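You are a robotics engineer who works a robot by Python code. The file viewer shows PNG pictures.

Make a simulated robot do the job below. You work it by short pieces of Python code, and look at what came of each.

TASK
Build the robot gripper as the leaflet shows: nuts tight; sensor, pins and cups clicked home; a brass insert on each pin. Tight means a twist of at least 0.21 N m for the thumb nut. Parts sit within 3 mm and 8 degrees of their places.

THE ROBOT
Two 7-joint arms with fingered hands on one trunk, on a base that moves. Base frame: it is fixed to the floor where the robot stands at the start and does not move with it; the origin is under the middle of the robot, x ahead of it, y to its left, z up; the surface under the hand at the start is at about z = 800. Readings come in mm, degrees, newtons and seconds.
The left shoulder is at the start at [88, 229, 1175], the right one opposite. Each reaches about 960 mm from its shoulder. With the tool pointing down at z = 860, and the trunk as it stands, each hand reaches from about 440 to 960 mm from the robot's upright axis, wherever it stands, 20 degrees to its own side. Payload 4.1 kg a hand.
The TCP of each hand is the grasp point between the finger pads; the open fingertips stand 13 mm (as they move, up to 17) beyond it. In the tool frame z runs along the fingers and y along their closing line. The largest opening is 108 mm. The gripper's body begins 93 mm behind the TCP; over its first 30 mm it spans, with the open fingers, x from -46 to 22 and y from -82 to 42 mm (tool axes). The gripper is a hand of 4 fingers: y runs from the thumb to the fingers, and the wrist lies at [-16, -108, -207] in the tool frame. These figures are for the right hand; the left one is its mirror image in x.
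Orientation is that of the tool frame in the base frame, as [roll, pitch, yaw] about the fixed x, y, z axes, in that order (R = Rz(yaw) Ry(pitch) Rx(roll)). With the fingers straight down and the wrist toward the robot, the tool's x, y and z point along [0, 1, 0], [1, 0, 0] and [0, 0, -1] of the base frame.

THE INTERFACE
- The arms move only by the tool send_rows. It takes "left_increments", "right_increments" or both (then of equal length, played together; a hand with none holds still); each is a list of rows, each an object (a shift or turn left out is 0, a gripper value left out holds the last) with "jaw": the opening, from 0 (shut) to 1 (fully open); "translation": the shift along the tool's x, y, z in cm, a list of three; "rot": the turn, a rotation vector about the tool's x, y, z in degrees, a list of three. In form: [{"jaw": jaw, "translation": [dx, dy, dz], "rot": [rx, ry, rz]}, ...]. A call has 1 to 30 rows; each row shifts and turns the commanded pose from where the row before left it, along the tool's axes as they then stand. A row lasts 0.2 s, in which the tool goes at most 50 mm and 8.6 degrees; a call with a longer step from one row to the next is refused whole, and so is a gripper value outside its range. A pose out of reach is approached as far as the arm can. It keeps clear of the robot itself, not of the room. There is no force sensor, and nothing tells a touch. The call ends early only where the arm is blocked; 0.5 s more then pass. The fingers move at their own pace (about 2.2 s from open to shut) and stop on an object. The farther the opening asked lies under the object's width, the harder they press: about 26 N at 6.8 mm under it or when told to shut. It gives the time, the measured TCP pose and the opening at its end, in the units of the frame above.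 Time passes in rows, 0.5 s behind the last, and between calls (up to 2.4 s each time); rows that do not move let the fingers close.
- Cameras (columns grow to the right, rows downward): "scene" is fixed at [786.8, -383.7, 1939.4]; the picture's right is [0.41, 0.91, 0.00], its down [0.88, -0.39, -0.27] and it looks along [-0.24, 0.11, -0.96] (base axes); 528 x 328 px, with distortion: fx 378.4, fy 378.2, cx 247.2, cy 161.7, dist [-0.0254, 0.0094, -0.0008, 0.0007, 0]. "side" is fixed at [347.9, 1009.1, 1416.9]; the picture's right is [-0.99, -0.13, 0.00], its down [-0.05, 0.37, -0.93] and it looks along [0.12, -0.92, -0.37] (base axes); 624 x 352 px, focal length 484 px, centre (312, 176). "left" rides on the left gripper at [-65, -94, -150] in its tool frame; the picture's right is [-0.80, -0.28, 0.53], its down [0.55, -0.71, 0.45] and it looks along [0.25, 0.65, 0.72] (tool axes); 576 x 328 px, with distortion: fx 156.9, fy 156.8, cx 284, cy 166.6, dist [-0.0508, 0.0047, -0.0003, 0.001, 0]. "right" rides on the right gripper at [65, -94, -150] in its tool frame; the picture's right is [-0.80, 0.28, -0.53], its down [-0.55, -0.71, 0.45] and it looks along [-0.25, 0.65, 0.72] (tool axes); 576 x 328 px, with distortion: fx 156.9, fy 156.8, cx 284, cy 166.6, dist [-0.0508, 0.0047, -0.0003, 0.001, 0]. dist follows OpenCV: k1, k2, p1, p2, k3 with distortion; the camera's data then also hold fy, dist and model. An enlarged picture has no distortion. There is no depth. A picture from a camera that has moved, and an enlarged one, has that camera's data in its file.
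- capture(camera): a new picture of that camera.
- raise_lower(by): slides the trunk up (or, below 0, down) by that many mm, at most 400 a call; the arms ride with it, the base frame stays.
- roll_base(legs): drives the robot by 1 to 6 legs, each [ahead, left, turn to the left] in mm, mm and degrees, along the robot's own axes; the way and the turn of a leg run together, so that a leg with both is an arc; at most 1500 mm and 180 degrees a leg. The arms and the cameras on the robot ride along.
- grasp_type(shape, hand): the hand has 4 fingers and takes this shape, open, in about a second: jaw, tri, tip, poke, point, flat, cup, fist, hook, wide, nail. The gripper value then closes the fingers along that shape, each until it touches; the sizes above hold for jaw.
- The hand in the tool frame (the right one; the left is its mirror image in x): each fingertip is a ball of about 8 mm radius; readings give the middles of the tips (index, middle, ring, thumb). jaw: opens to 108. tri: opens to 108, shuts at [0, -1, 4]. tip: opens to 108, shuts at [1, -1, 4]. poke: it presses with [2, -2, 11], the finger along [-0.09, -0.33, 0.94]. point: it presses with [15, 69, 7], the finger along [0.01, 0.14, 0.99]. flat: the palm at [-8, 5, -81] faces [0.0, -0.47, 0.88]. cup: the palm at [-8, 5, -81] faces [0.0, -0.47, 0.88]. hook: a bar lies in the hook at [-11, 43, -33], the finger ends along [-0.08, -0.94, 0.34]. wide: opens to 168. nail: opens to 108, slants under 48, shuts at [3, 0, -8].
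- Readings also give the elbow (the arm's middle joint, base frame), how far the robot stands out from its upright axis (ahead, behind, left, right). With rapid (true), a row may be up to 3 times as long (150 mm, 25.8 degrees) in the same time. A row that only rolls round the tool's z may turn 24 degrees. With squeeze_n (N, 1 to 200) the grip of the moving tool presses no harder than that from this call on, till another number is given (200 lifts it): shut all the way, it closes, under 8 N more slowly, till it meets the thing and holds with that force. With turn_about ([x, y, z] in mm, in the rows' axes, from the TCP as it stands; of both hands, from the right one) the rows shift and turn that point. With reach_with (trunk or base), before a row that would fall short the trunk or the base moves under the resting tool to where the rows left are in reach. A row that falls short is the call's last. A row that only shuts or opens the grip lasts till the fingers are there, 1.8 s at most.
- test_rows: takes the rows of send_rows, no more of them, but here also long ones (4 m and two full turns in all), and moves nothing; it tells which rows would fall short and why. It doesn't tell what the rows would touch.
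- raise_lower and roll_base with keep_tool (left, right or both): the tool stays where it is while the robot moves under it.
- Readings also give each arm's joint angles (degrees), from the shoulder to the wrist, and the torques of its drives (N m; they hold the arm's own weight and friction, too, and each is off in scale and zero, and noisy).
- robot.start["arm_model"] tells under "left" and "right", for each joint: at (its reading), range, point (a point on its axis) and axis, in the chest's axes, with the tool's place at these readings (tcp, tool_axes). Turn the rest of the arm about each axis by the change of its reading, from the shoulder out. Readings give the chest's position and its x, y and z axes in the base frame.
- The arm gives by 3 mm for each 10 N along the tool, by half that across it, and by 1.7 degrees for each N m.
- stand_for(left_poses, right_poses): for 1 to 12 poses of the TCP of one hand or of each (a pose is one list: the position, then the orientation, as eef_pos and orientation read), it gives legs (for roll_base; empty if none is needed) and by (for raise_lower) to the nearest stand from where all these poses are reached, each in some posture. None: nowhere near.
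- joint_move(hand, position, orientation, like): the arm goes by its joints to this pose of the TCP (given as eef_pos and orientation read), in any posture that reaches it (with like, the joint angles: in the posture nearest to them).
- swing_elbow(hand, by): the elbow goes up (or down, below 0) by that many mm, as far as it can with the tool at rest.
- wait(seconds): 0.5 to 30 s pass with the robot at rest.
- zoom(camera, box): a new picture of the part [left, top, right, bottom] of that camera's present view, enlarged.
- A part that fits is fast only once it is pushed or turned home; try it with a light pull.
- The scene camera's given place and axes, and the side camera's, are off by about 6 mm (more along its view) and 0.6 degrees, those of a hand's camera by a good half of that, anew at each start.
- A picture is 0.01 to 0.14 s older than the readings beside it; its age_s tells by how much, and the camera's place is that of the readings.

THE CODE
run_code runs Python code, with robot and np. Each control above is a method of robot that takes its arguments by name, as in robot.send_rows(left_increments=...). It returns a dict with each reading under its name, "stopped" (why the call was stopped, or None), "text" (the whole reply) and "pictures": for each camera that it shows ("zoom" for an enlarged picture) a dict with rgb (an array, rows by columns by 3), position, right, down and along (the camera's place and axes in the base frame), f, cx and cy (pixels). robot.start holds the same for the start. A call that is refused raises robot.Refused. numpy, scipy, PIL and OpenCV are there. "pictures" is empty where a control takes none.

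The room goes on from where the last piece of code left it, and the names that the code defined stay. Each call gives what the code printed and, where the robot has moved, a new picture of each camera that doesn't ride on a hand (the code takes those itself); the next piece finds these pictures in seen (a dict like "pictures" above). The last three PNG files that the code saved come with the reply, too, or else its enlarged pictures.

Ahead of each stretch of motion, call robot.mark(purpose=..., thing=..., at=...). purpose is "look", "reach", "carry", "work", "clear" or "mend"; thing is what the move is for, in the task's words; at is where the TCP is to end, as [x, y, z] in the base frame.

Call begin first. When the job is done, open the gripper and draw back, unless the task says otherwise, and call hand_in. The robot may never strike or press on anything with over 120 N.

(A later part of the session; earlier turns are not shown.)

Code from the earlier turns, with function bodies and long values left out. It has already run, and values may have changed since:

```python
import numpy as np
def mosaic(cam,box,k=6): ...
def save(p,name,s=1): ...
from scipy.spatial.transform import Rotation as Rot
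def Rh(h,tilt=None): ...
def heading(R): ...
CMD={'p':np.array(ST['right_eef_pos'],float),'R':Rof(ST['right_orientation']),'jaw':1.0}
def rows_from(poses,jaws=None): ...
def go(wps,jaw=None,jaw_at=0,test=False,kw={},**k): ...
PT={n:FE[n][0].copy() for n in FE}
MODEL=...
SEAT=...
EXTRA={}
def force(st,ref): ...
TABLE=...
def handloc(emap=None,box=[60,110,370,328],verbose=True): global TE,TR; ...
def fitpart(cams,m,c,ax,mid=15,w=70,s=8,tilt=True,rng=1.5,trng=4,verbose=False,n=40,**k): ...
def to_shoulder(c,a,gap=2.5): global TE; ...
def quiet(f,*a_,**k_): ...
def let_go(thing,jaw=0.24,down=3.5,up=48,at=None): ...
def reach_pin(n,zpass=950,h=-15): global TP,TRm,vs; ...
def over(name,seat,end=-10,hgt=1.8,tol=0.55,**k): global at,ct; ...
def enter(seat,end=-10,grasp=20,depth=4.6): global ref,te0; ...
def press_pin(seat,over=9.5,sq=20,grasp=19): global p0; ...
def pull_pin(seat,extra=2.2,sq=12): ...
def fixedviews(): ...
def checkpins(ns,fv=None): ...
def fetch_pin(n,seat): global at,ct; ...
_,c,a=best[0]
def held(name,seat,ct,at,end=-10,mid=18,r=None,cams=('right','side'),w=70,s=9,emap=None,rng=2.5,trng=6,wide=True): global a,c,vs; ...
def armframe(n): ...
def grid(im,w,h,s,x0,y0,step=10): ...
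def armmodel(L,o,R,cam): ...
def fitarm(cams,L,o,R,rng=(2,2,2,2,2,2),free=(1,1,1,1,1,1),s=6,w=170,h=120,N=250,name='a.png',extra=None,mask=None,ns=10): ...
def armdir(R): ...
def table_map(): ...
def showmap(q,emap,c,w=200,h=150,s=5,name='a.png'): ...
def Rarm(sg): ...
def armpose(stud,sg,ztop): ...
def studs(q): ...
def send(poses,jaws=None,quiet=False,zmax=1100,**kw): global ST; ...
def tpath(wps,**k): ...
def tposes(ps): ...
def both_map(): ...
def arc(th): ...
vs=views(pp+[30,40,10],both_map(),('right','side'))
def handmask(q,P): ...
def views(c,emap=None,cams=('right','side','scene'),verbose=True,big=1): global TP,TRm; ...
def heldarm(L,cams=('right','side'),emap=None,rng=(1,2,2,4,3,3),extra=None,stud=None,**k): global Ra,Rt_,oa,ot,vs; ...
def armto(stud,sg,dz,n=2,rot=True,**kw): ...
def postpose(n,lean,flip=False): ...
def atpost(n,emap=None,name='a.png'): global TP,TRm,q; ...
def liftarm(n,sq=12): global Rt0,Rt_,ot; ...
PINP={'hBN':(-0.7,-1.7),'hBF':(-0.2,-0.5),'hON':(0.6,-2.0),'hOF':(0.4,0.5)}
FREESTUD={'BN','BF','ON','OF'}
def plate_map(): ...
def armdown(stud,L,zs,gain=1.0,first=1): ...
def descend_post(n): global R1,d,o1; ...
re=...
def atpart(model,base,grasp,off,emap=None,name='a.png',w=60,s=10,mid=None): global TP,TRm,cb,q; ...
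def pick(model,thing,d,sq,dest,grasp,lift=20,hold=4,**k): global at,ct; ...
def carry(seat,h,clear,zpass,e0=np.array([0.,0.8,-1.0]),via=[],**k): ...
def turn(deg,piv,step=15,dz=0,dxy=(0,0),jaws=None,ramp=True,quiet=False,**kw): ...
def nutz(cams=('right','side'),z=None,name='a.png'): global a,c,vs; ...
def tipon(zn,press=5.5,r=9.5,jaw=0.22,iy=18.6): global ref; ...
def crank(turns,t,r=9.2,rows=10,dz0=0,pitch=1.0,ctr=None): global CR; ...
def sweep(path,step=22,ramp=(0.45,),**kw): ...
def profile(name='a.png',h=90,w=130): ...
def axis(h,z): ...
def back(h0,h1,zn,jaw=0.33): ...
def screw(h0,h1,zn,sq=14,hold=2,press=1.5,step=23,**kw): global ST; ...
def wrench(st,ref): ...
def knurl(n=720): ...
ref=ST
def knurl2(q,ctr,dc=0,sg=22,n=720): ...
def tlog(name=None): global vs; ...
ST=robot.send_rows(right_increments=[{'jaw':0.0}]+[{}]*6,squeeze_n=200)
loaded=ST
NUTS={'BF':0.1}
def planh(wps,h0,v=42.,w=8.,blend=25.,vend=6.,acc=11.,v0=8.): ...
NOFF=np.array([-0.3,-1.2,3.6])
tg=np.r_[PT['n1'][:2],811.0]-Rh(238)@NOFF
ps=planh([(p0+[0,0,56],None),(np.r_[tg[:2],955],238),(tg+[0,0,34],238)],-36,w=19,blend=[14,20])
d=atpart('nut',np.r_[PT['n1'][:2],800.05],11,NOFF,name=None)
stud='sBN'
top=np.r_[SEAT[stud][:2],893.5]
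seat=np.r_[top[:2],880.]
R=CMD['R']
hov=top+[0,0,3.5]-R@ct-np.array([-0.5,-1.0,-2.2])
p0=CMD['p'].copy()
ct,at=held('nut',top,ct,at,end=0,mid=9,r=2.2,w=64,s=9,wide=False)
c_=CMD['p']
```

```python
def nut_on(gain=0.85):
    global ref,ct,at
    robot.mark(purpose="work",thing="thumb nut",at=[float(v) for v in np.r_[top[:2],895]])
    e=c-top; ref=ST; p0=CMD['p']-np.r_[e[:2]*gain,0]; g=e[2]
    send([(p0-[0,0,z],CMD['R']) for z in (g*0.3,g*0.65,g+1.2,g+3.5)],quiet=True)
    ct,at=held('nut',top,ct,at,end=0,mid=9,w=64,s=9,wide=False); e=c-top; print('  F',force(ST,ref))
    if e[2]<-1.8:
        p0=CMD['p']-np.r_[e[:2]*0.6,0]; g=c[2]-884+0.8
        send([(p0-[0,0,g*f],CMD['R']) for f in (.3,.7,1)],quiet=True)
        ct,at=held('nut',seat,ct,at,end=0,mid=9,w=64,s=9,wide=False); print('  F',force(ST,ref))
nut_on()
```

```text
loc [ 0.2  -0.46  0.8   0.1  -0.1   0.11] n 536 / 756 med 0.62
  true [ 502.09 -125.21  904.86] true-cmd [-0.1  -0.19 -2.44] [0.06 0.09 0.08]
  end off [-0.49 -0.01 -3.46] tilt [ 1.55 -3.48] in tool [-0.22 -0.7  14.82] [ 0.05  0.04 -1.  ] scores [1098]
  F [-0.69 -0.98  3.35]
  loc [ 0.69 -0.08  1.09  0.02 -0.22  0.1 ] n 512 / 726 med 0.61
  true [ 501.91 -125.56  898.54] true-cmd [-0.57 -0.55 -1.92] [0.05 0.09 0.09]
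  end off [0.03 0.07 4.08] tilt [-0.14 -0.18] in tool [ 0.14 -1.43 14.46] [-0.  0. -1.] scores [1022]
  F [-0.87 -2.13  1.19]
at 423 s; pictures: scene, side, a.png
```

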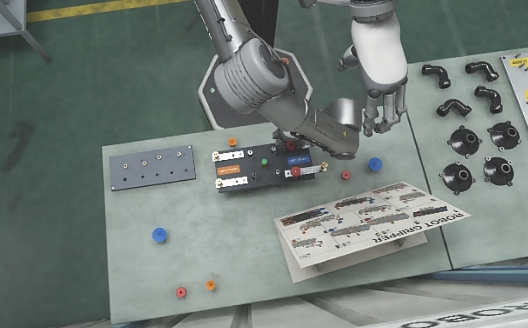

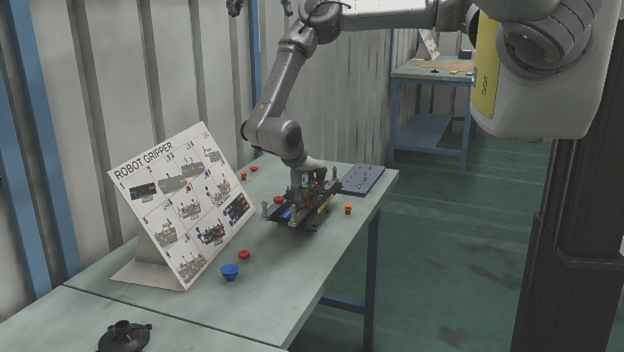

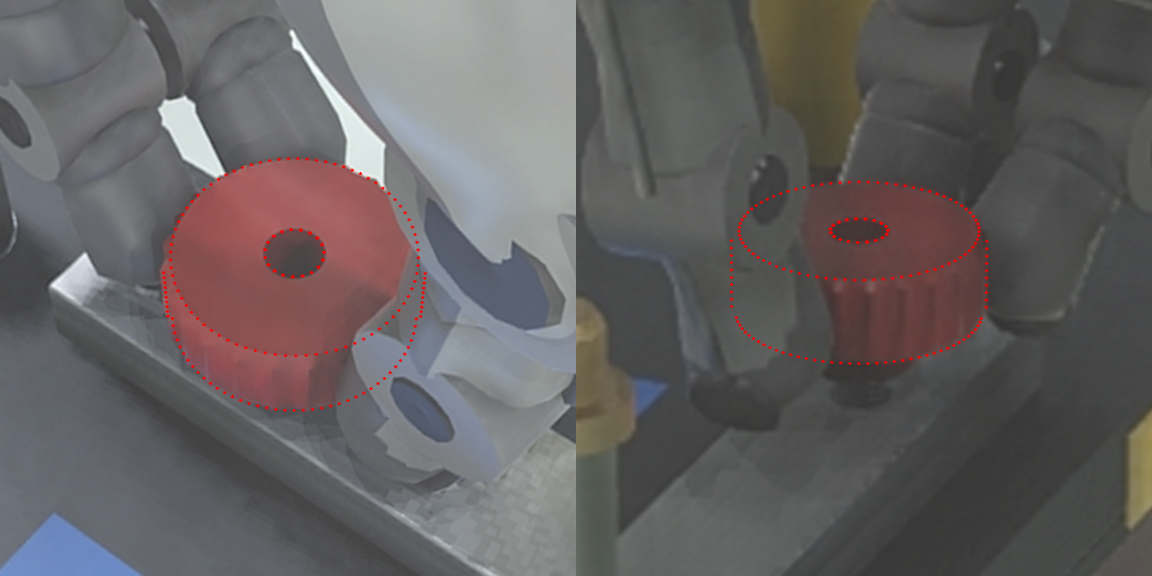

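```python
PIV=np.array([0.1,-1.3,0]); OFFH={400:(0.2,0.2),280:(0.4,0.4),191:(0.4,0.3),75:(-0.2,-0.5),-68:(0.1,0.2)}; TEZ=-1.7
def zcmd(zn): return 880+zn+14.7-TEZ
def back(h0,h1,zn,jaw=0.33,lift=20):
    z=zcmd(zn); p,R=CMD['p'],CMD['R']; A=lambda h,z_:(axis(h,z_)-Rh(h)@PIV,Rh(h))
    ps=[(p+[0,0,0.6],R),A(h0,z),A(h0,z+lift*0.35),A(h0+4,z+lift*0.8),A(h0+12,z+lift)]
    ps+=sweep([(h,axis(h,z+lift)) for h in [h0+12]+[k for k in sorted(OFFH) if h0+12<k<h1-10]+[h1-10]],step=23.4,ramp=(0.7,))
    ps+=[A(h1-2,z+lift*0.75),A(h1,z+lift*0.3),A(h1,z+1.5),A(h1,z)]
    send(ps,[jaw]+[None]*(len(ps)-1),quiet=True)
def screw(h0,h1,zn,sq=12,hold=2,press=1.0,step=23.4,**kw):
    global ST
    if sq: ST=robot.send_rows(right_increments=[{'jaw':0.0}]+[{}]*hold,squeeze_n=sq); CMD['jaw']=0
    zz=lambda h:zcmd(max(0,zn-(h0-h)/360))-press
    send([(axis(h0,zz(h0))-Rh(h0)@PIV,Rh(h0))]+sweep([(h,axis(h,zz(h))) for h in [h0]+[k for k in sorted(OFFH)[::-1] if h1<k<h0]+[h1]],step=step,ramp=(0.5,)),quiet=True,**kw)
screw(238,-60,4.0,sq=0,press=1.5); t=nutz(z=883.7,name=None); zn=c[2]-880; tot=298; print(ST['right_joint angles'])
back(-60,371,zn); t=nutz(z=880.5+zn); print(ST['t'],ST['right_joint angles'],ST['right_elbow'])
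```

```text
nut [-0.15 -0.03  3.18] in tool [ 0.84 -0.91  2.83] h -60 TE [-1.07 -0.22 -1.06] tips [8.8, 16.3, 4.2] [-0.8, -19.9, 3.1] tq [-0.96, -1.23, 0.05]
[65.8, 34.0, -101.2, 119.2, 47.1, -105.9, 166.7]
  nut [ 0.01 -0.11  3.2 ] in tool [ 0.92 -2.2   3.01] h 11 TE [ 0.81 -0.97 -2.37] tips [8.4, 24.6, 4.4] [-1.9, -27.0, 3.4] tq [-0.01, 0.37, 0.07]
432.9 [93.2, 35.2, -126.0, 118.1, -157.4, 56.5, -52.4] [461.4, -325.9, 1394.1]
at 433 s; pictures: scene, side, a.png
```

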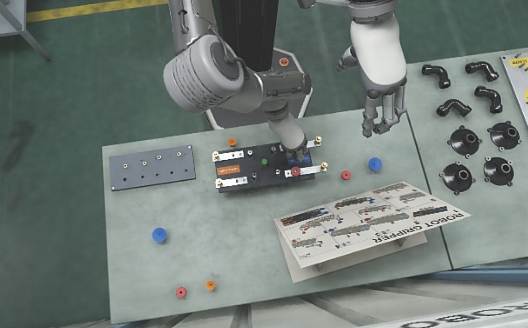

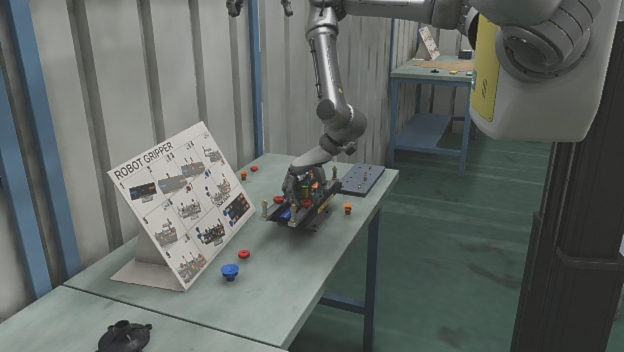

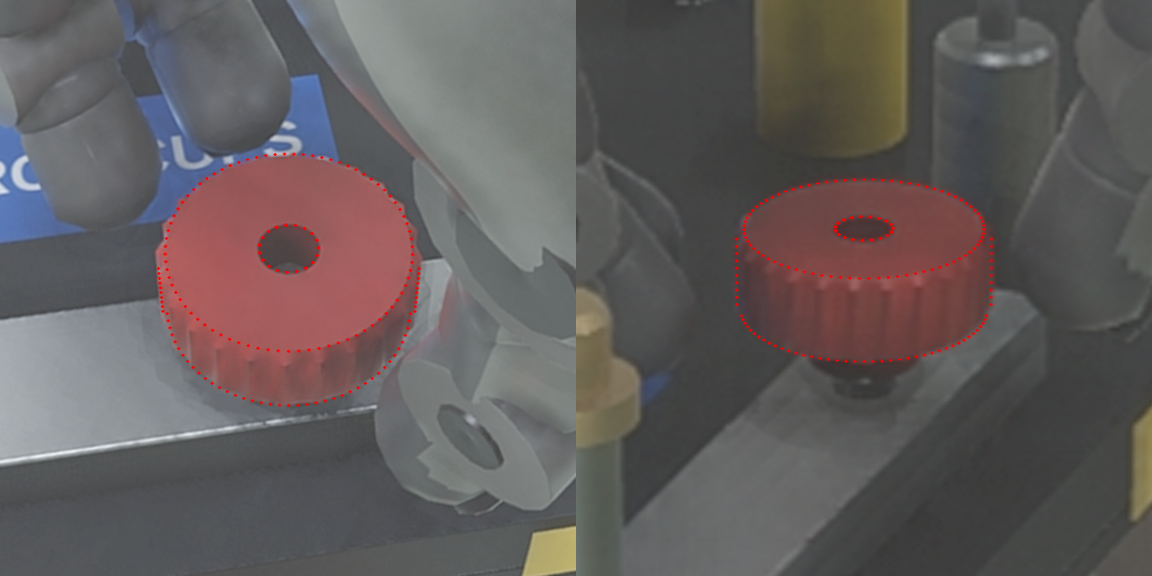

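```python
OFFH[400]=(-0.3,0.7)
ST=robot.send_rows(right_increments=[{'jaw':0.0}]+[{}]*3,squeeze_n=12); CMD['jaw']=0
q,TP,TRm=handloc(verbose=False); profile('b.png'); print(ST['right_fingertips'])
zn=3.2; screw(371,-60,zn,sq=0); tot+=431; t=nutz(z=880+zn-0.7,name=None); zn=c[2]-880
back(-60,371,zn); screw(371,-60,zn); tot+=431; t=nutz(z=880+zn-0.7); zn=c[2]-880; print(tot,ST['t'])
```

```text
[[9.4, 16.3, 4.6], [-8.9, 14.1, 4.6], [-26.3, -8.0, -66.1], [-1.4, -21.1, 3.0]]
  nut [-0.18  0.2   2.09] in tool [ 1.86 -3.02  1.91] h -60 TE [-0.92 -2.32 -2.41] tips [10.0, 15.4, 3.5] [-1.4, -21.1, 3.0] tq [-2.17, -0.17, 0.27]
  nut [-0.04 -0.32  0.68] in tool [-0.17 -0.81  2.08] h -60 TE [-0.12  0.08 -2.53] tips [10.2, 16.0, 4.3] [-0.7, -20.1, 2.8] tq [-1.28, -1.0, 0.04]
1160 454.2
at 454 s; pictures: scene, side, b.png, a.png
```

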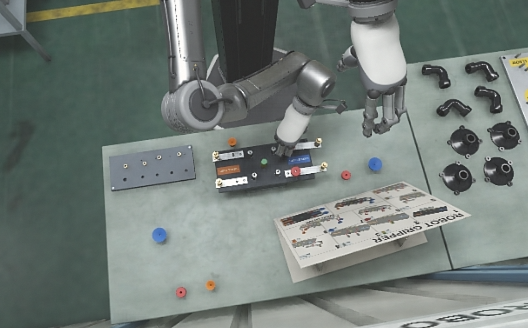

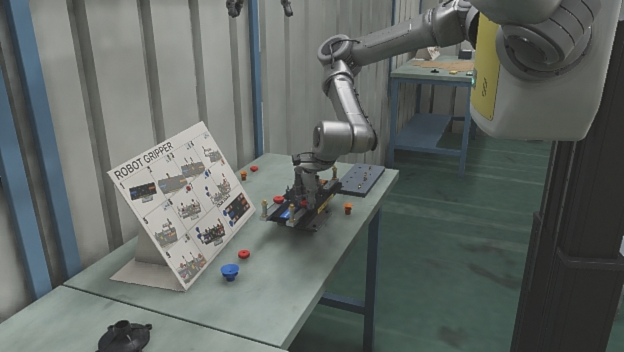

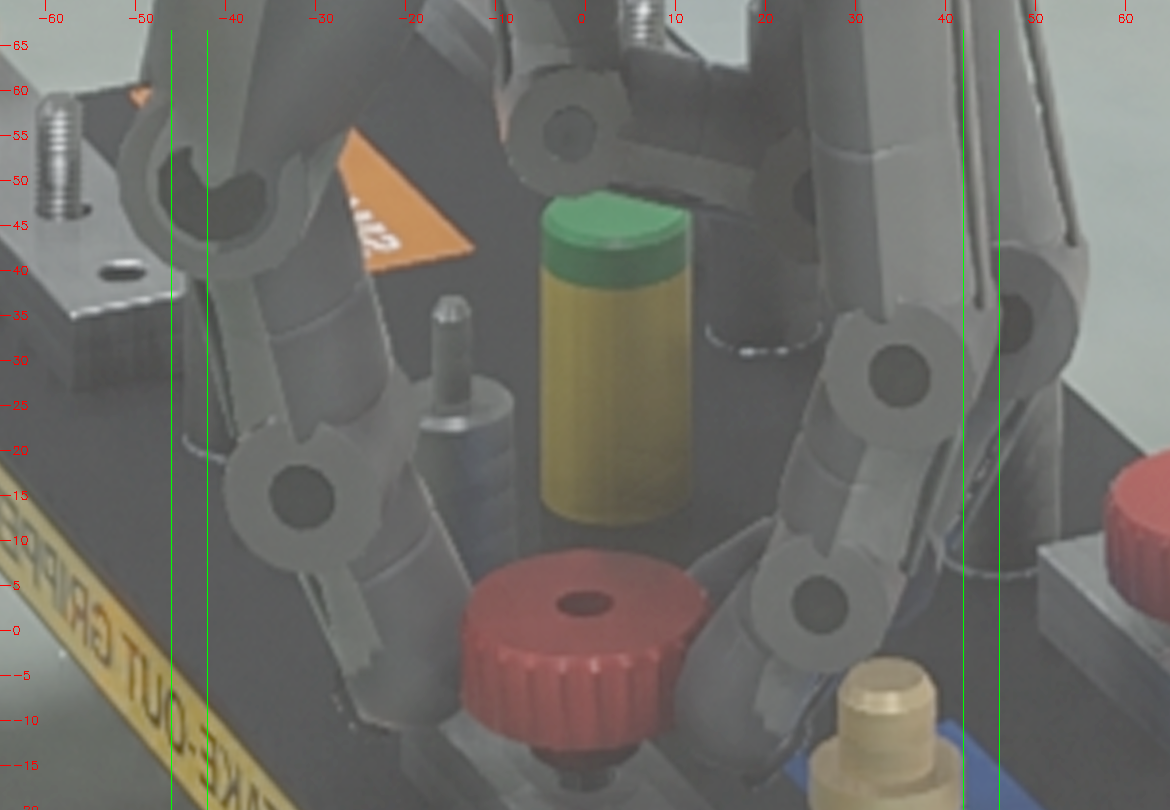

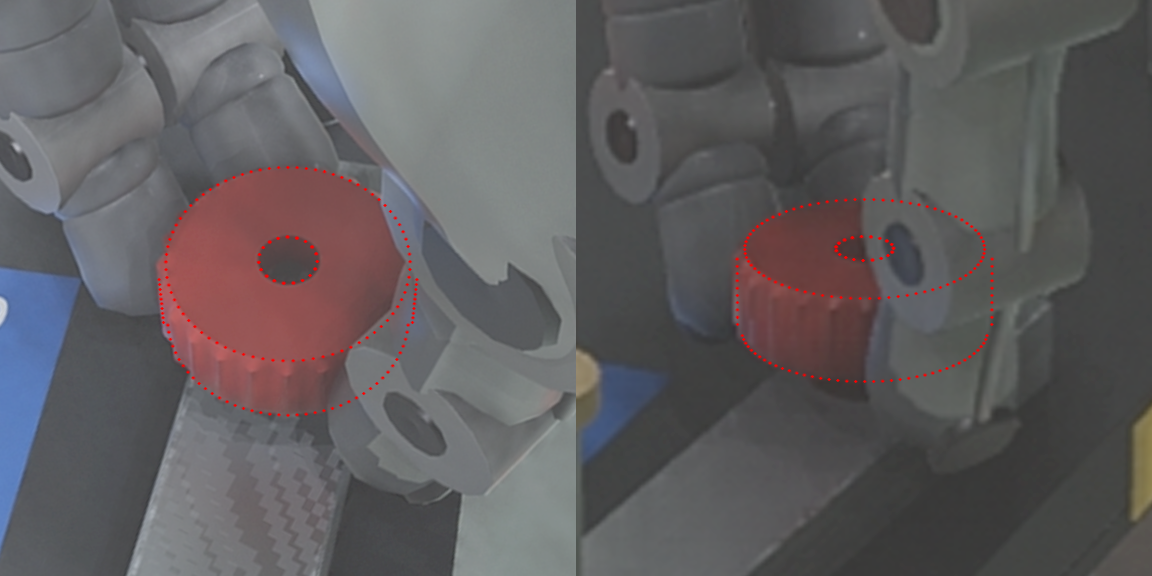

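```python
fv=fixedviews()+[vs[0]]
for n in ('hBN','hBF'):
    c2,a2,qs=fitpart(fv,MODEL['pin'],SEAT[n],[0,0,1],mid=21,w=56,s=7,trng=3,n=20); print(n,c2-SEAT[n],np.degrees(a2[:2]),'before',PINP[n]); save(np.hstack([q_['rgb'] for q_ in qs]),n+'.png')
```

```text
hBN [-0.32  0.08  0.12] [-0.3  -1.96] before (-0.7, -1.7)
hBF [0.1  0.11 0.39] [ 1.04 -2.31] before (-0.2, -0.5)
at 454 s; pictures: hBN.png, hBF.png
```

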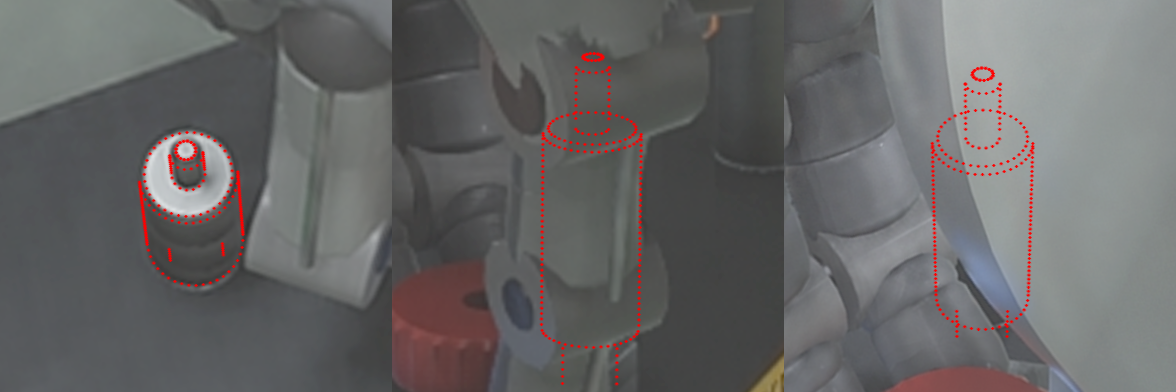

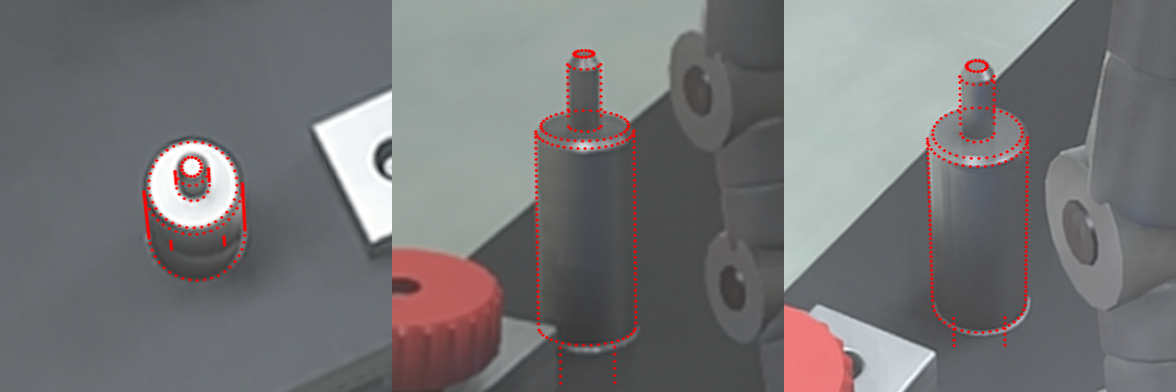

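```python
PINP['hBF']=(1.0,-2.3)
def tighten(hmin,stepdeg=12,nmax=8):
    global loaded
    h=heading(CMD['R']); prev=None
    for i in range(nmax):
        t=tlog('a.png'); lag=np.degrees(Rot.from_matrix(TR).as_rotvec())[2]; j7=ST['right_joint torques'][6]
        if abs(t[0])>4.5 or (j7>0.36 and lag>0.55) or h-stepdeg<hmin: break
        turn(-stepdeg,PIV,step=6,ramp=False,quiet=True); h-=stepdeg
    loaded=ST; return lag
zn=0.7; back(-60,371,zn+1.6)
screw(371,50,zn,sq=200,hold=3,press=-1.4); tot+=321; print(tot)
lagL=tighten(-62)
```

```text
1481
h 50.7 lag 0.65 nut in tool [ 1.3 -1.3  2.8] knurl (12.3, 17, 74) (5.8, 20, 50) tips [10.9 15.7] [-10.   14.4] [ -0.6 -18.5] J567 [2.0, -0.49, 0.15]
h 38.6 lag 0.58 nut in tool [ 2.6 -1.3  2.3] knurl (4.4, 12, 75) (12.6, 23, 83) tips [ 9.4 16.2] [-9.9 12.3] [ -0.6 -18.5] J567 [1.89, -0.91, 0.23]
h 26.8 lag 0.76 nut in tool [ 2.7 -1.1  2.6] knurl (10.7, 15, 75) (3.9, 19, 96) tips [ 9.4 16.2] [-9.5 13.8] [ -0.6 -18.4] J567 [2.34, -0.2, 0.35]
right hand would fall short: row 2 (row 2: joint 5, 7 at its end (1 is at the shoulder); short by 1.0 mm and 6.0 degrees; another posture of the arm reaches the last pose; with reach_with the robot looks for a place from which the rows are in reach)
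right fingertips at the last pose, as now bent (base frame): [[517.0, -111.0, 889.0], [519.0, -131.0, 890.0], [506.0, -152.0, 964.0], [487.0, -130.0, 891.0]]
Traceback (most recent call last):
  File "code197", line 13, in <module>
    lagL=tighten(-62)
  File "code197", line 9, in tighten
    turn(-stepdeg,PIV,step=6,ramp=False,quiet=True); h-=stepdeg
    ~~~~^^^^^^^^^^^^^^^^^^^^^^^^^^^^^^^^^^^^^^^^^^^
  File "code174", line 10, in turn
    return send(ps,js,quiet=quiet,**kw)
  File "code125", line 9, in send
    if not r['text'].startswith('every row is in reach'): print(r['text']); raise RuntimeError('not in reach')
                                                                            ^^^^^^^^^^^^^^^^^^^^^^^^^^^^^^^^^^
RuntimeError: not in reach
at 469 s; pictures: scene, side, a.png
```

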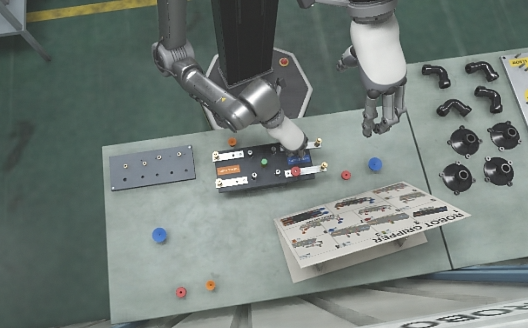

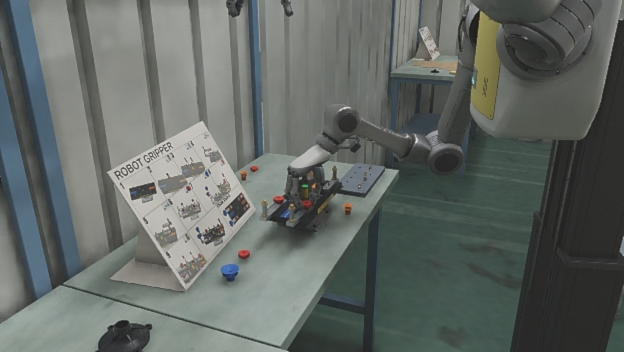

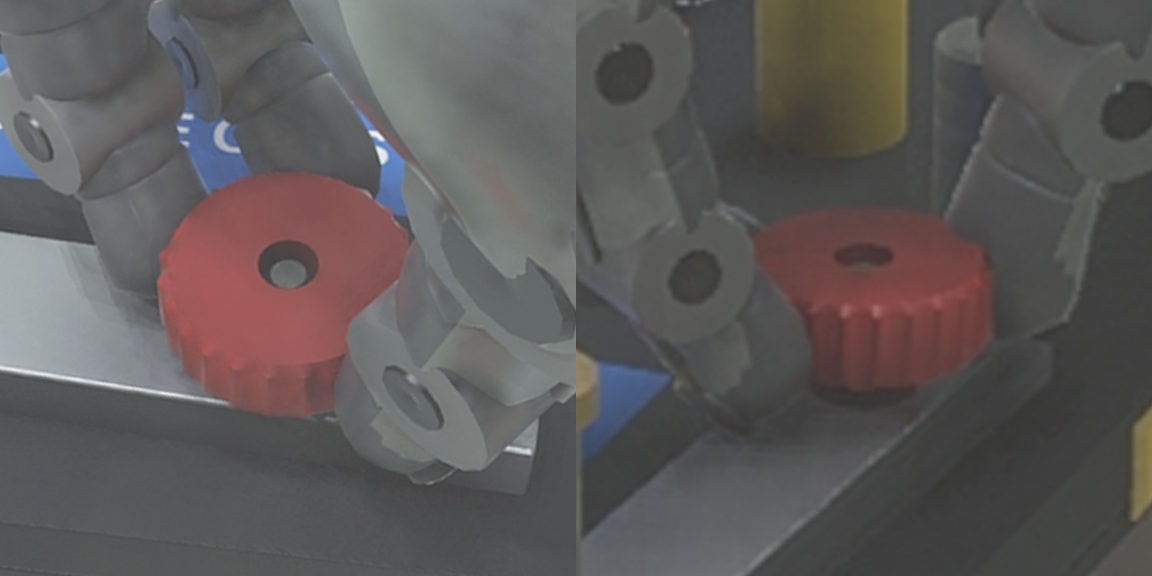

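```python
loaded=ST; lagL=np.degrees(Rot.from_matrix(TR).as_rotvec())[2]; print(ST['right_joint angles'],ST['right_elbow'])
def release_measure():
    send([(CMD['p'],CMD['R'])]*4,[0.33,None,None,None],quiet=True); t=tlog('b.png')
    w_=wrench(loaded,ST); print('wrench',w_,'lag change',lagL-np.degrees(Rot.from_matrix(TR).as_rotvec())[2]); print(loaded['right_joint torques'],ST['right_joint torques'])
release_measure()
```

```text
[4.9, 15.5, -9.1, 115.1, -156.4, 79.2, 171.9] [134.5, -333.3, 979.8]
h 26.4 lag 0.36 nut in tool [ 0.7 -1.2  2.8] knurl (11.2, 13, 76) (4.8, 16, 105) tips [ 9.7 24.7] [-10.4  25.7] [ -2.2 -25.6] J567 [1.24, -1.06, -0.02]
wrench [-3.09  3.01  1.34 -0.06  0.6  -0.13] lag change 0.40356626418826064
[8.33, 0.13, 1.09, 6.5, 2.34, -0.2, 0.35] [9.55, 2.5, 2.4, 6.3, 1.24, -1.06, -0.02]
at 471 s; pictures: scene, side, b.png
```

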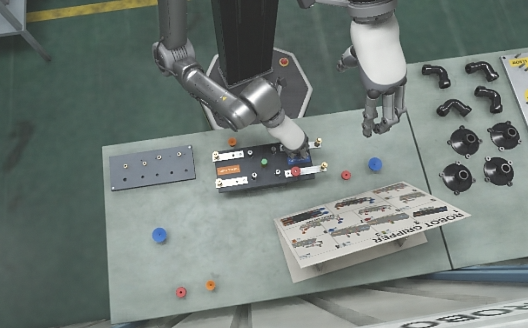

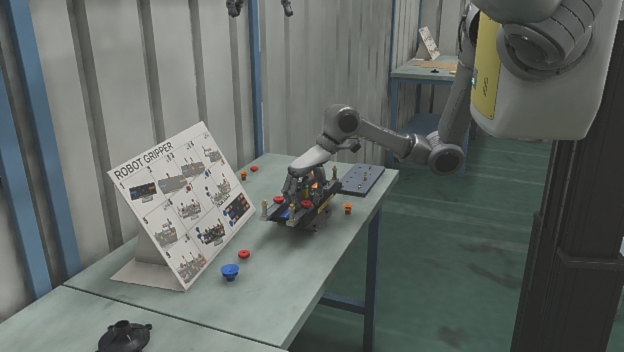

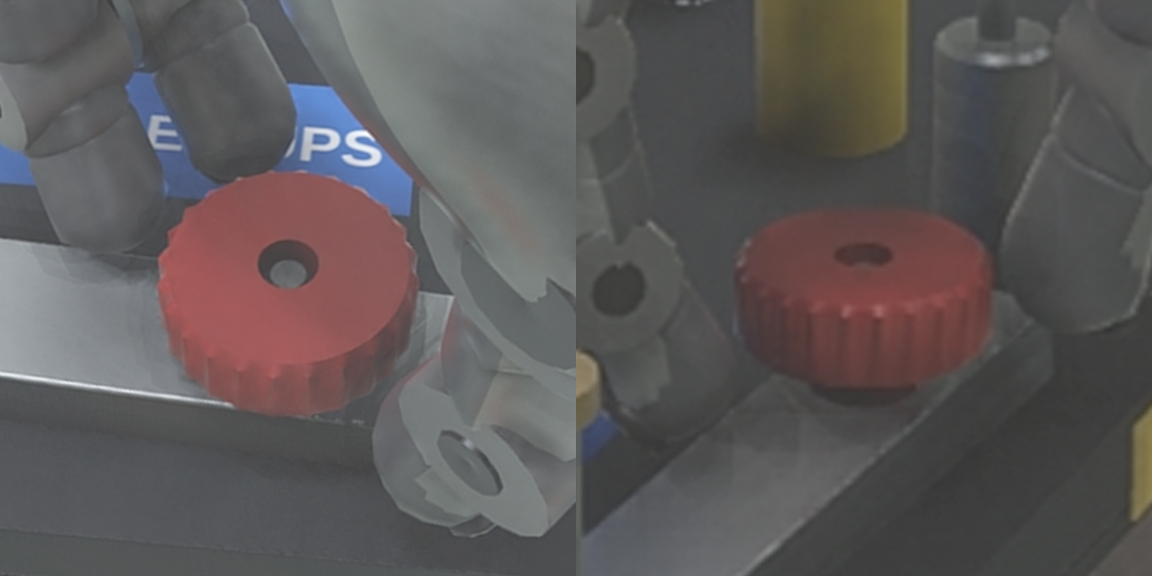

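```python
turn(45,PIV,step=20,dz=0.3,quiet=True); ref=ST
ST=robot.send_rows(right_increments=[{'jaw':0.0}]+[{}]*6,squeeze_n=200); CMD['jaw']=0
tlog()
for i in range(3):
    turn(-12,PIV,step=6,ramp=False,quiet=True); t=tlog('a.png')
    if abs(t[0])>4.5: break
loaded=ST; lagL=np.degrees(Rot.from_matrix(TR).as_rotvec())[2]; print(ST['right_joint angles'])
```

```text
h 71.5 lag 0.53 nut in tool [-0.1 -1.4  2.5] knurl (10.7, 17, 59) (4.7, 11, 3) tips [10.4 13.5] [-10.1  14.8] [ -1.6 -20. ] J567 [1.76, -0.61, 0.12]
h 59.6 lag 0.65 nut in tool [-0.2 -1.4  2.4] knurl (3.2, 18, 58) (12.3, 19, 14) tips [ 9.3 13.6] [-8.8 14.5] [ -1.4 -20.2] J567 [1.33, -0.37, 0.15]
h 47.8 lag 0.80 nut in tool [-0.5 -1.3  2.6] knurl (6.8, 15, 72) (1.2, 25, 44) tips [10. 15.] [-8.8 14.5] [ -1.  -18.8] J567 [1.18, -0.4, 0.21]
h 35.7 lag 0.72 nut in tool [-1.7 -1.5  2.5] knurl (4.4, 17, 68) (12.4, 25, 54) tips [10.8 13.6] [-9.1 16. ] [ -1.  -18.8] J567 [-0.12, -1.46, -0.12]
[6.1, 17.2, -9.3, 112.5, -149.5, 78.4, 163.6]
at 478 s; pictures: scene, side, a.png
```

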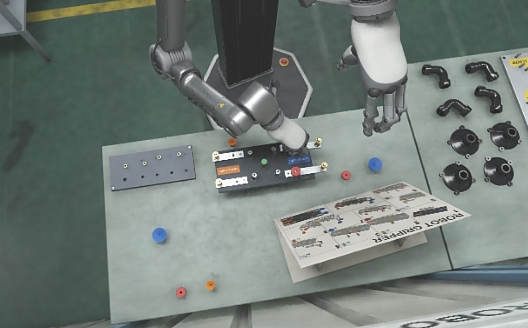

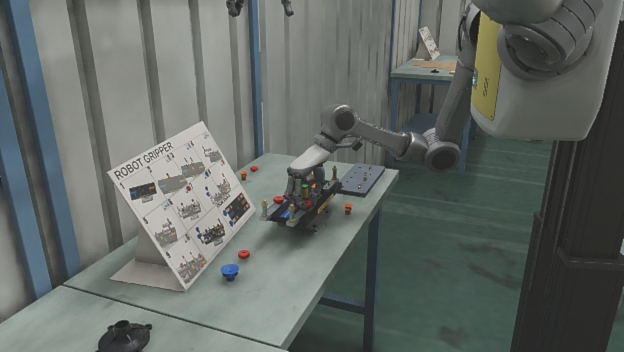

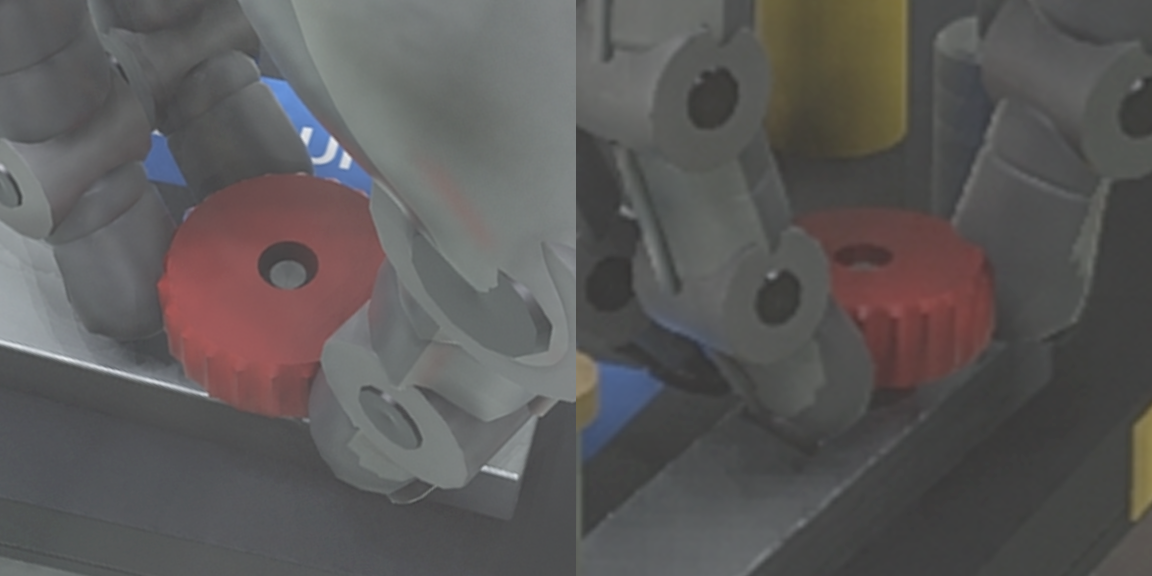

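```python
release_measure()
```

```text
h 35.3 lag 0.25 nut in tool [ 0.2 -0.8  2.6] knurl (4.5, 12, 76) (12.7, 17, 103) tips [ 9.1 25.3] [-9.2 25.9] [ -2.2 -26.6] J567 [1.38, -0.97, 0.0]
wrench [ 1.53 -1.32 -1.   -0.66 -0.56 -0.6 ] lag change 0.4669729186154575
[10.46, 4.33, 4.06, 6.18, -0.12, -1.46, -0.12] [9.92, 2.42, 2.89, 6.47, 1.38, -0.97, 0.0]
at 480 s; pictures: scene, side, b.png
```

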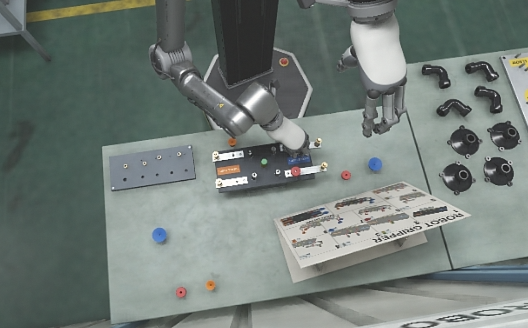

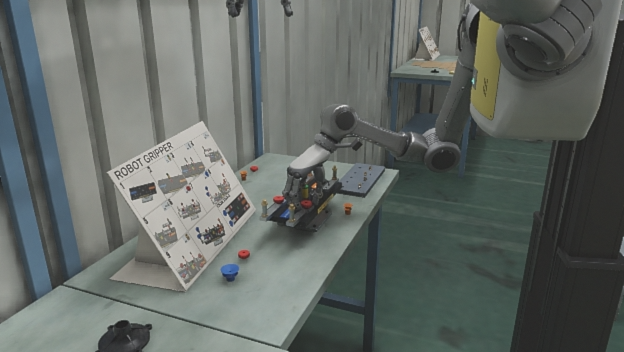

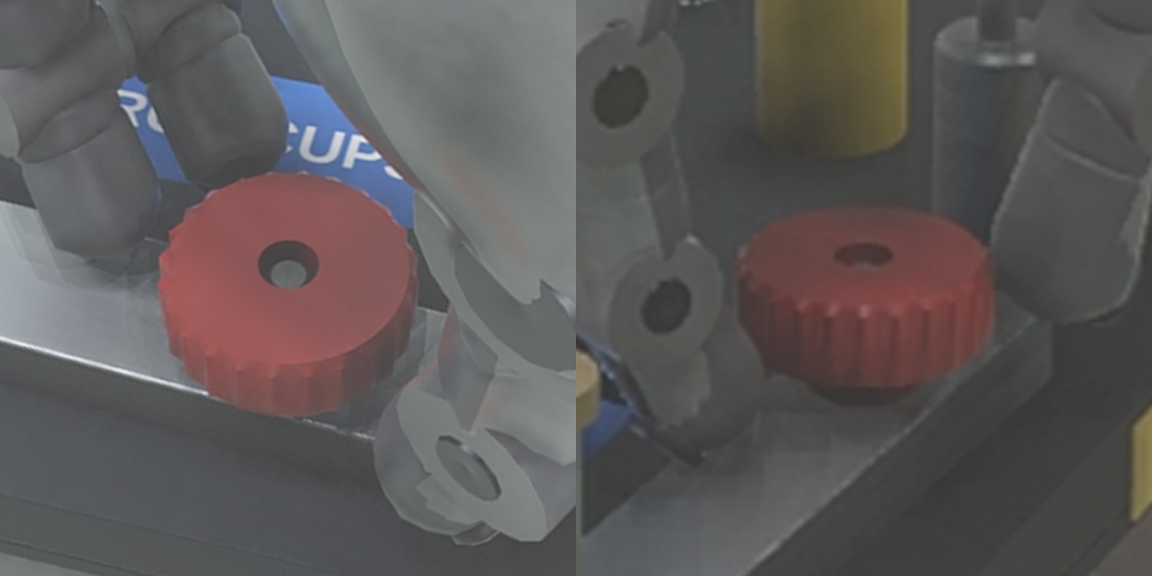

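```python
NUTS['BN']=0.1; FREESTUD.discard('BN'); EXTRA['nBN']=(np.r_[SEAT['sBN'][:2],896.1],3.2)
NOFF=np.array([0.0,-0.8,3.9]); p0=CMD['p'].copy(); print(ST['right_joint angles'],ST['right_elbow'])
for h in (100,110,120):
    tg=np.r_[PT['n2'][:2],811.0]-Rh(h)@NOFF; c_=np.r_[SEAT['sON'][:2],899]
    path=[(p0+[0,0,62],CMD['R']),(np.r_[tg[:2],955],Rh(h)),(tg,Rh(h)),(np.r_[tg[:2],960],Rh(h)),(c_+[0,0,60],Rh(200)),(c_,Rh(200))]+[(c_,Rh(x)) for x in range(180,-50,-20)]
    print(h); tposes(path)
```

```text
[6.1, 17.2, -9.2, 112.7, -149.7, 78.5, 163.8] [145.4, -344.7, 981.3]
100
right hand would fall short: row 17, 18 (row 17: joint 5, 7 at its end (1 is at the shoulder); short by 1.0 mm and 16.0 degrees; another posture of the arm reaches the last pose; with reach_with the robot looks for a place from which the rows are in reach)
right fingertips at the last pose, as now bent (base frame): [[486.0, -298.0, 890.0], [474.0, -312.0, 890.0], [436.0, -304.0, 954.0], [438.0, -273.0, 891.0]]
110
right hand would fall short: row 17, 18 (row 17: joint 5, 7 at its end (1 is at the shoulder); short by 1.0 mm and 16.0 degrees; another posture of the arm reaches the last pose; with reach_with the robot looks for a place from which the rows are in reach)
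right fingertips at the last pose, as now bent (base frame): [[486.0, -298.0, 890.0], [474.0, -312.0, 890.0], [436.0, -304.0, 954.0], [437.0, -273.0, 891.0]]
120
right hand would fall short: row 3 (row 3: joint 4 at its end (1 is at the shoulder); short by 8.0 mm and 0.0 degrees; another posture of the arm reaches the last pose; with reach_with the robot looks for a place from which the rows are in reach)
right fingertips at the last pose, as now bent (base frame): [[486.0, -298.0, 890.0], [474.0, -312.0, 890.0], [436.0, -304.0, 954.0], [438.0, -273.0, 891.0]]
at 480 s; pictures: scene, side
```

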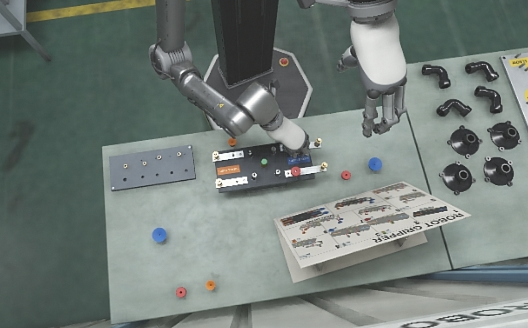

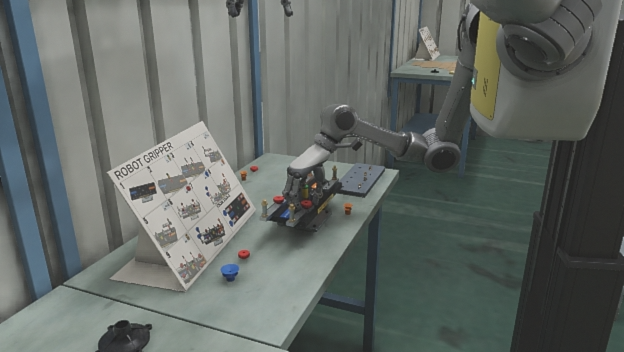

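```python
h=106; tg=np.r_[PT['n2'][:2],811.0]-Rh(h)@NOFF
robot.mark(purpose="clear",thing="thumb nut",at=[float(v) for v in p0+[0,0,62]])
go([(p0+[0,0,62],None)],v=26,v0=8,vend=10,acc=10)
robot.mark(purpose="reach",thing="thumb nut",at=[float(v) for v in tg])
ST=robot.grasp_type(shape='tip',hand='right'); CMD['jaw']=1
ps=planh([(np.r_[tg[:2],957],h),(tg+[0,0,42],h)],heading(CMD['R']),v=30,w=8.4,blend=22)
send(ps,[0.35]+[None]*(len(ps)-1)); print(ST['right_joint angles'],ST['right_elbow'],ST['right_fingertips'])
d=atpart('nut',np.r_[PT['n2'][:2],800.05],11,NOFF,w=90,s=8)
save(mosaic('side',[225,140,345,270])['rgb'],'b.png')
```

```text
t 481.5 pos [ 503.1 -124.6  954.7] h 35.4 err [-0.61 -0.41 -5.4 ] rerr [-0.08 -0.06  0.4 ] w 36.5 stopped None
 t 486.4 pos [638.9  10.3 853.5] h 106.2 err [ 0.91 -0.42 -3.4 ] rerr [-0.04 -0.22  0.2 ] w 37.9 stopped None
[47.3, 7.1, -20.9, 39.2, -117.7, 80.5, 86.6] [381.6, -230.8, 1103.4] [[0.1, 27.0, 3.8], [-10.0, -3.9, -51.4], [-27.1, -7.8, -61.1], [-1.4, -27.2, 2.6]]
  loc [ 0.64 -0.21 -0.08 -0.21  0.21 -0.37] n 133 / 184 med 0.53
  true [637.62  11.83 852.9 ] true-cmd [-0.37  1.12 -4.  ] [0.01 0.31 0.23]
  part shift [0.03 0.02] to go [  0.43  -1.1  -37.95] in tool [-0.3  -1.24 37.94]
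at 486 s; pictures: scene, side, a.png, b.png
```

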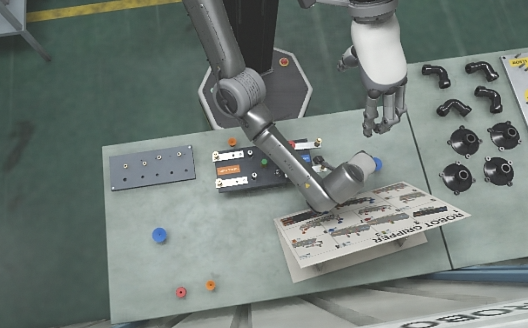

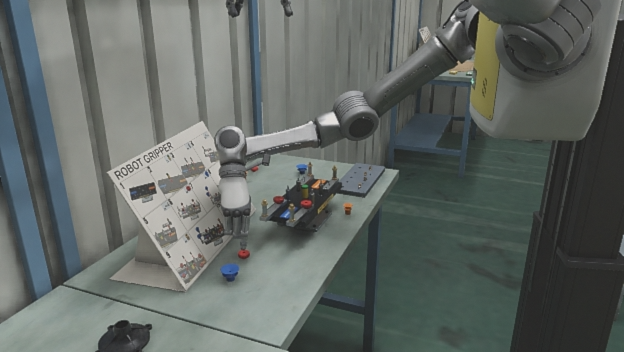

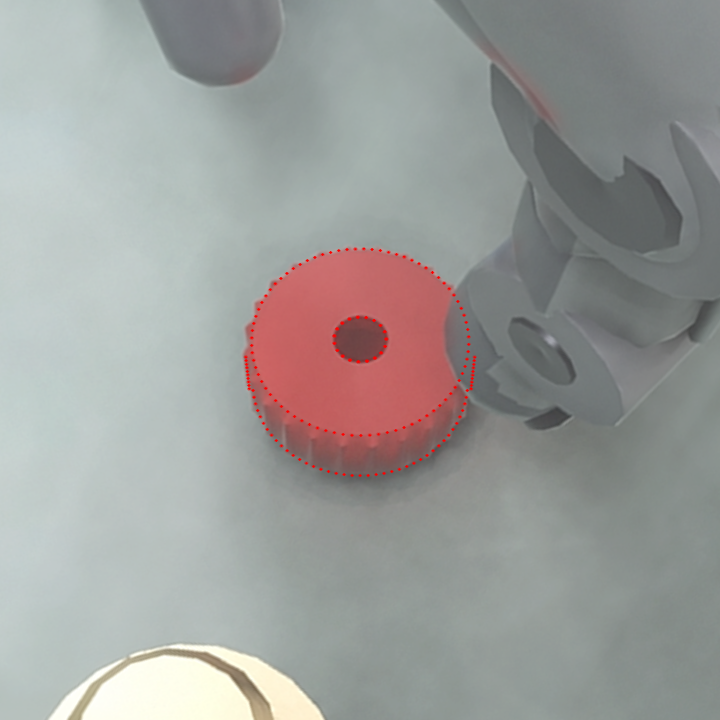

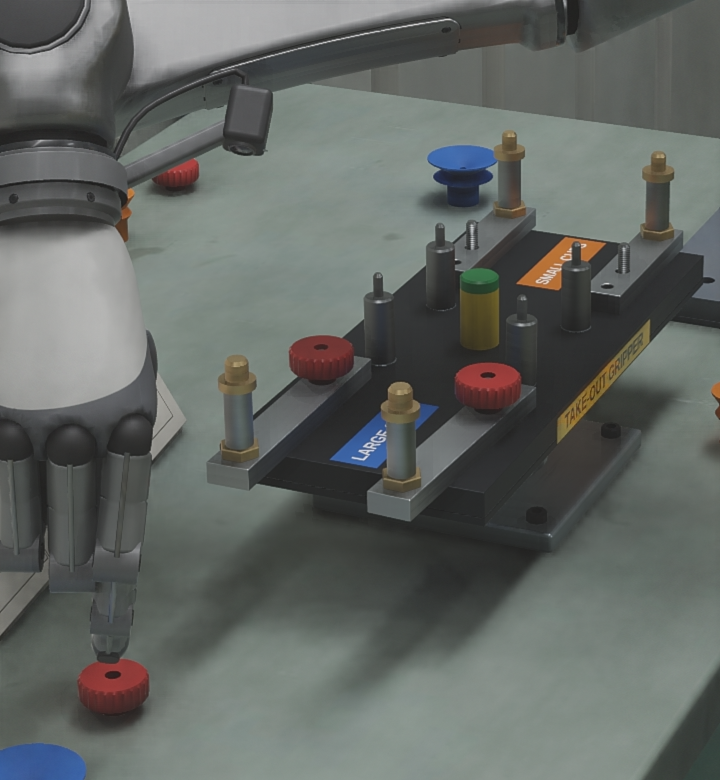

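```python
go([(CMD['p']+d-[0,0,0.4],None)],v=14,v0=5,vend=4,acc=5)
d=atpart('nut',np.r_[PT['n2'][:2],800.05],11,NOFF,name=None)
assert abs(d[2])<1.5
TABLE.pop('n2'); stud='sON'; top=np.r_[SEAT[stud][:2],893.5]; seat=np.r_[top[:2],880.]
pick('nut','thumb nut',d*(np.hypot(d[0],d[1])>1.0),10,np.r_[top[:2],899],11,cams=('right','side'),wide=False)
p0=CMD['p']; c_=np.r_[seat[:2],899]
def trange(pre,c_,hs):
    hs=list(hs); r=robot.test_rows(right_increments=rows_from(pre+[(c_,Rh(h)) for h in hs]))['text'].split('\n')[0]
    m=re.search(r'row (\d+)',r); print('  ',hs[0],'->',('short at',hs[int(m.group(1))-1-len(pre)]) if m else ('ok to',hs[-1]),r[r.find('('):][:80] if m else '')
pre=[(np.r_[p0[:2],965],Rh(110)),(c_+[0,0,66],Rh(200)),(c_,Rh(200))]
trange(pre,c_,range(185,-70,-15)); trange(pre,c_,range(215,520,15))
```

```text
t 487.7 pos [638.9  10.4 813. ] h 106.2 err [ 0.48  0.78 -5.55] rerr [ 0.03 -0.1   0.2 ] w 37.9 stopped None
  loc [-0.62 -0.05 -0.48 -0.3   0.23 -0.02] n 93 / 135 med 0.68
  true [637.06  11.09 813.56] true-cmd [-1.36  1.48 -4.99] [0.12 0.16 0.44]
  part shift [-0.03  0.07] to go [ 0.91 -0.31  1.39] in tool [-0.79 -0.55 -1.39]
shut t 490.2 pos [638.8  10.2 812.9] h 106.2 err [ 0.38  0.58 -5.65] rerr [ 0.06 -0.19  0.2 ] w 23.9 stopped None
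  tips [[-0.3, 17.5, 3.3], [-8.7, -2.2, -64.1], [-27.1, -5.0, -71.4], [-1.2, -19.6, 2.6]]
 t 491.5 pos [637.9  10.4 833.9] h 106.2 err [-0.52  0.78 -4.65] rerr [-0.04 -0.22  0.2 ] w 23.9 stopped None
[[-0.3, 17.5, 3.3], [-8.7, -2.2, -64.1], [-27.5, -3.6, -71.3], [-1.1, -19.0, 2.4]]
  loc [-1.3  -1.44  0.4   0.56  0.02  0.17] n 52 / 103 med 1.15
  true [638.61  10.06 834.1 ] true-cmd [ 0.2   0.44 -4.45] [-0.33 -0.65  0.  ]
  end off [  1.25  -0.12 -14.16] tilt [ 1.21 -0.73] in tool [-0.45  0.19 14.37] [-0.03 -0.03 -1.  ] scores [914]
   185 -> ('ok to', -55) 
   215 -> ('short at', 470) (row 21: joint 3, 5 at its end (1 is at the shoulder); short by 1.0 mm and 5.0 d
at 492 s; pictures: scene, side, a.png
```

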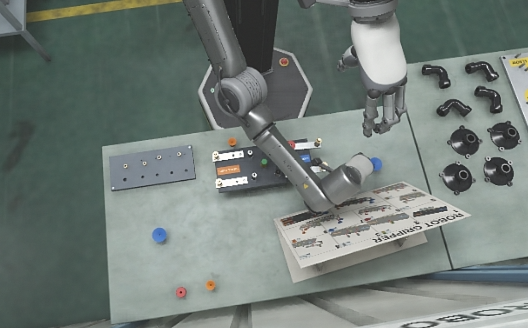

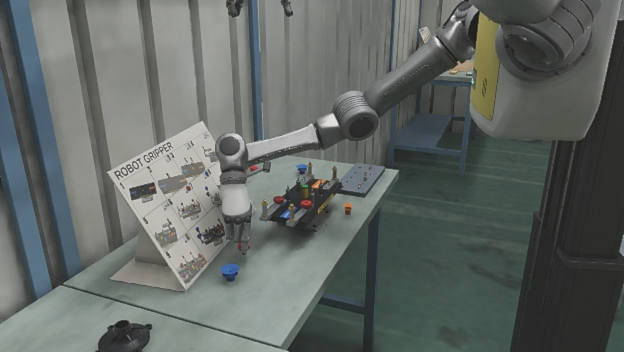

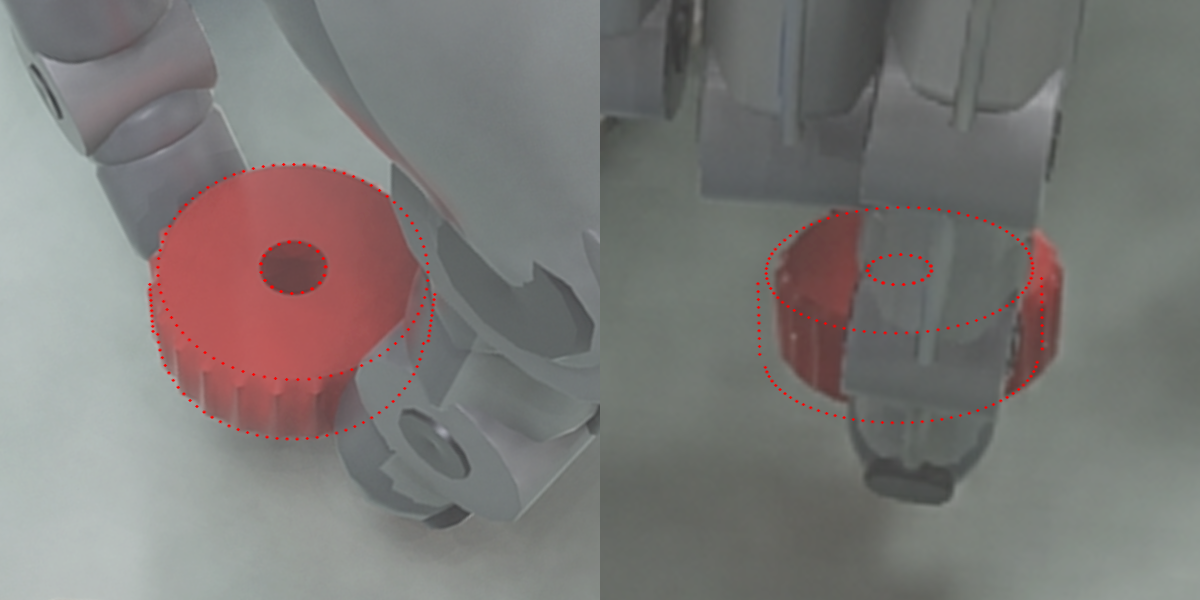

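```python
ct=np.array([-0.4,-0.8,14.0]); at=np.array([0,0,-1.])
hov=top+[0,0,5]-Rh(200)@ct-np.array([-0.3,-0.3,-3.0])
ps=planh([(np.r_[p0[:2],968],108),(np.r_[hov[:2],964],200),(hov,200)],106,v=40,w=8.4,v0=9,vend=4,acc=10,blend=[30,22])
send(ps); print(ST['right_joint angles'],ST['right_elbow'])
ct,at=held('nut',top,ct,at,end=0,mid=9,r=2.2,w=64,s=9,wide=False)
```

```text
t 496.5 pos [ 459.8 -290.6  910.9] h -159.8 err [ 1.48 -1.59 -4.6 ] rerr [-0.25 -0.2   0.2 ] w 23.9 stopped None
[57.6, 53.4, -80.9, 86.4, -88.1, 98.7, 24.5] [366.0, -477.4, 1248.5]
  loc [-0.31 -1.41  1.11  0.14 -0.21  0.04] n 468 / 606 med 0.56
  true [ 459.1  -292.13  909.56] true-cmd [ 0.78 -3.13 -5.94] [-0.04  0.01  0.2 ]
  end off [ 1.35 -2.61  3.03] tilt [-0.42  0.02] in tool [-0.52 -1.14 13.04] [-0.    0.01 -1.  ] scores [1225]
at 497 s; pictures: scene, side, a.png
```

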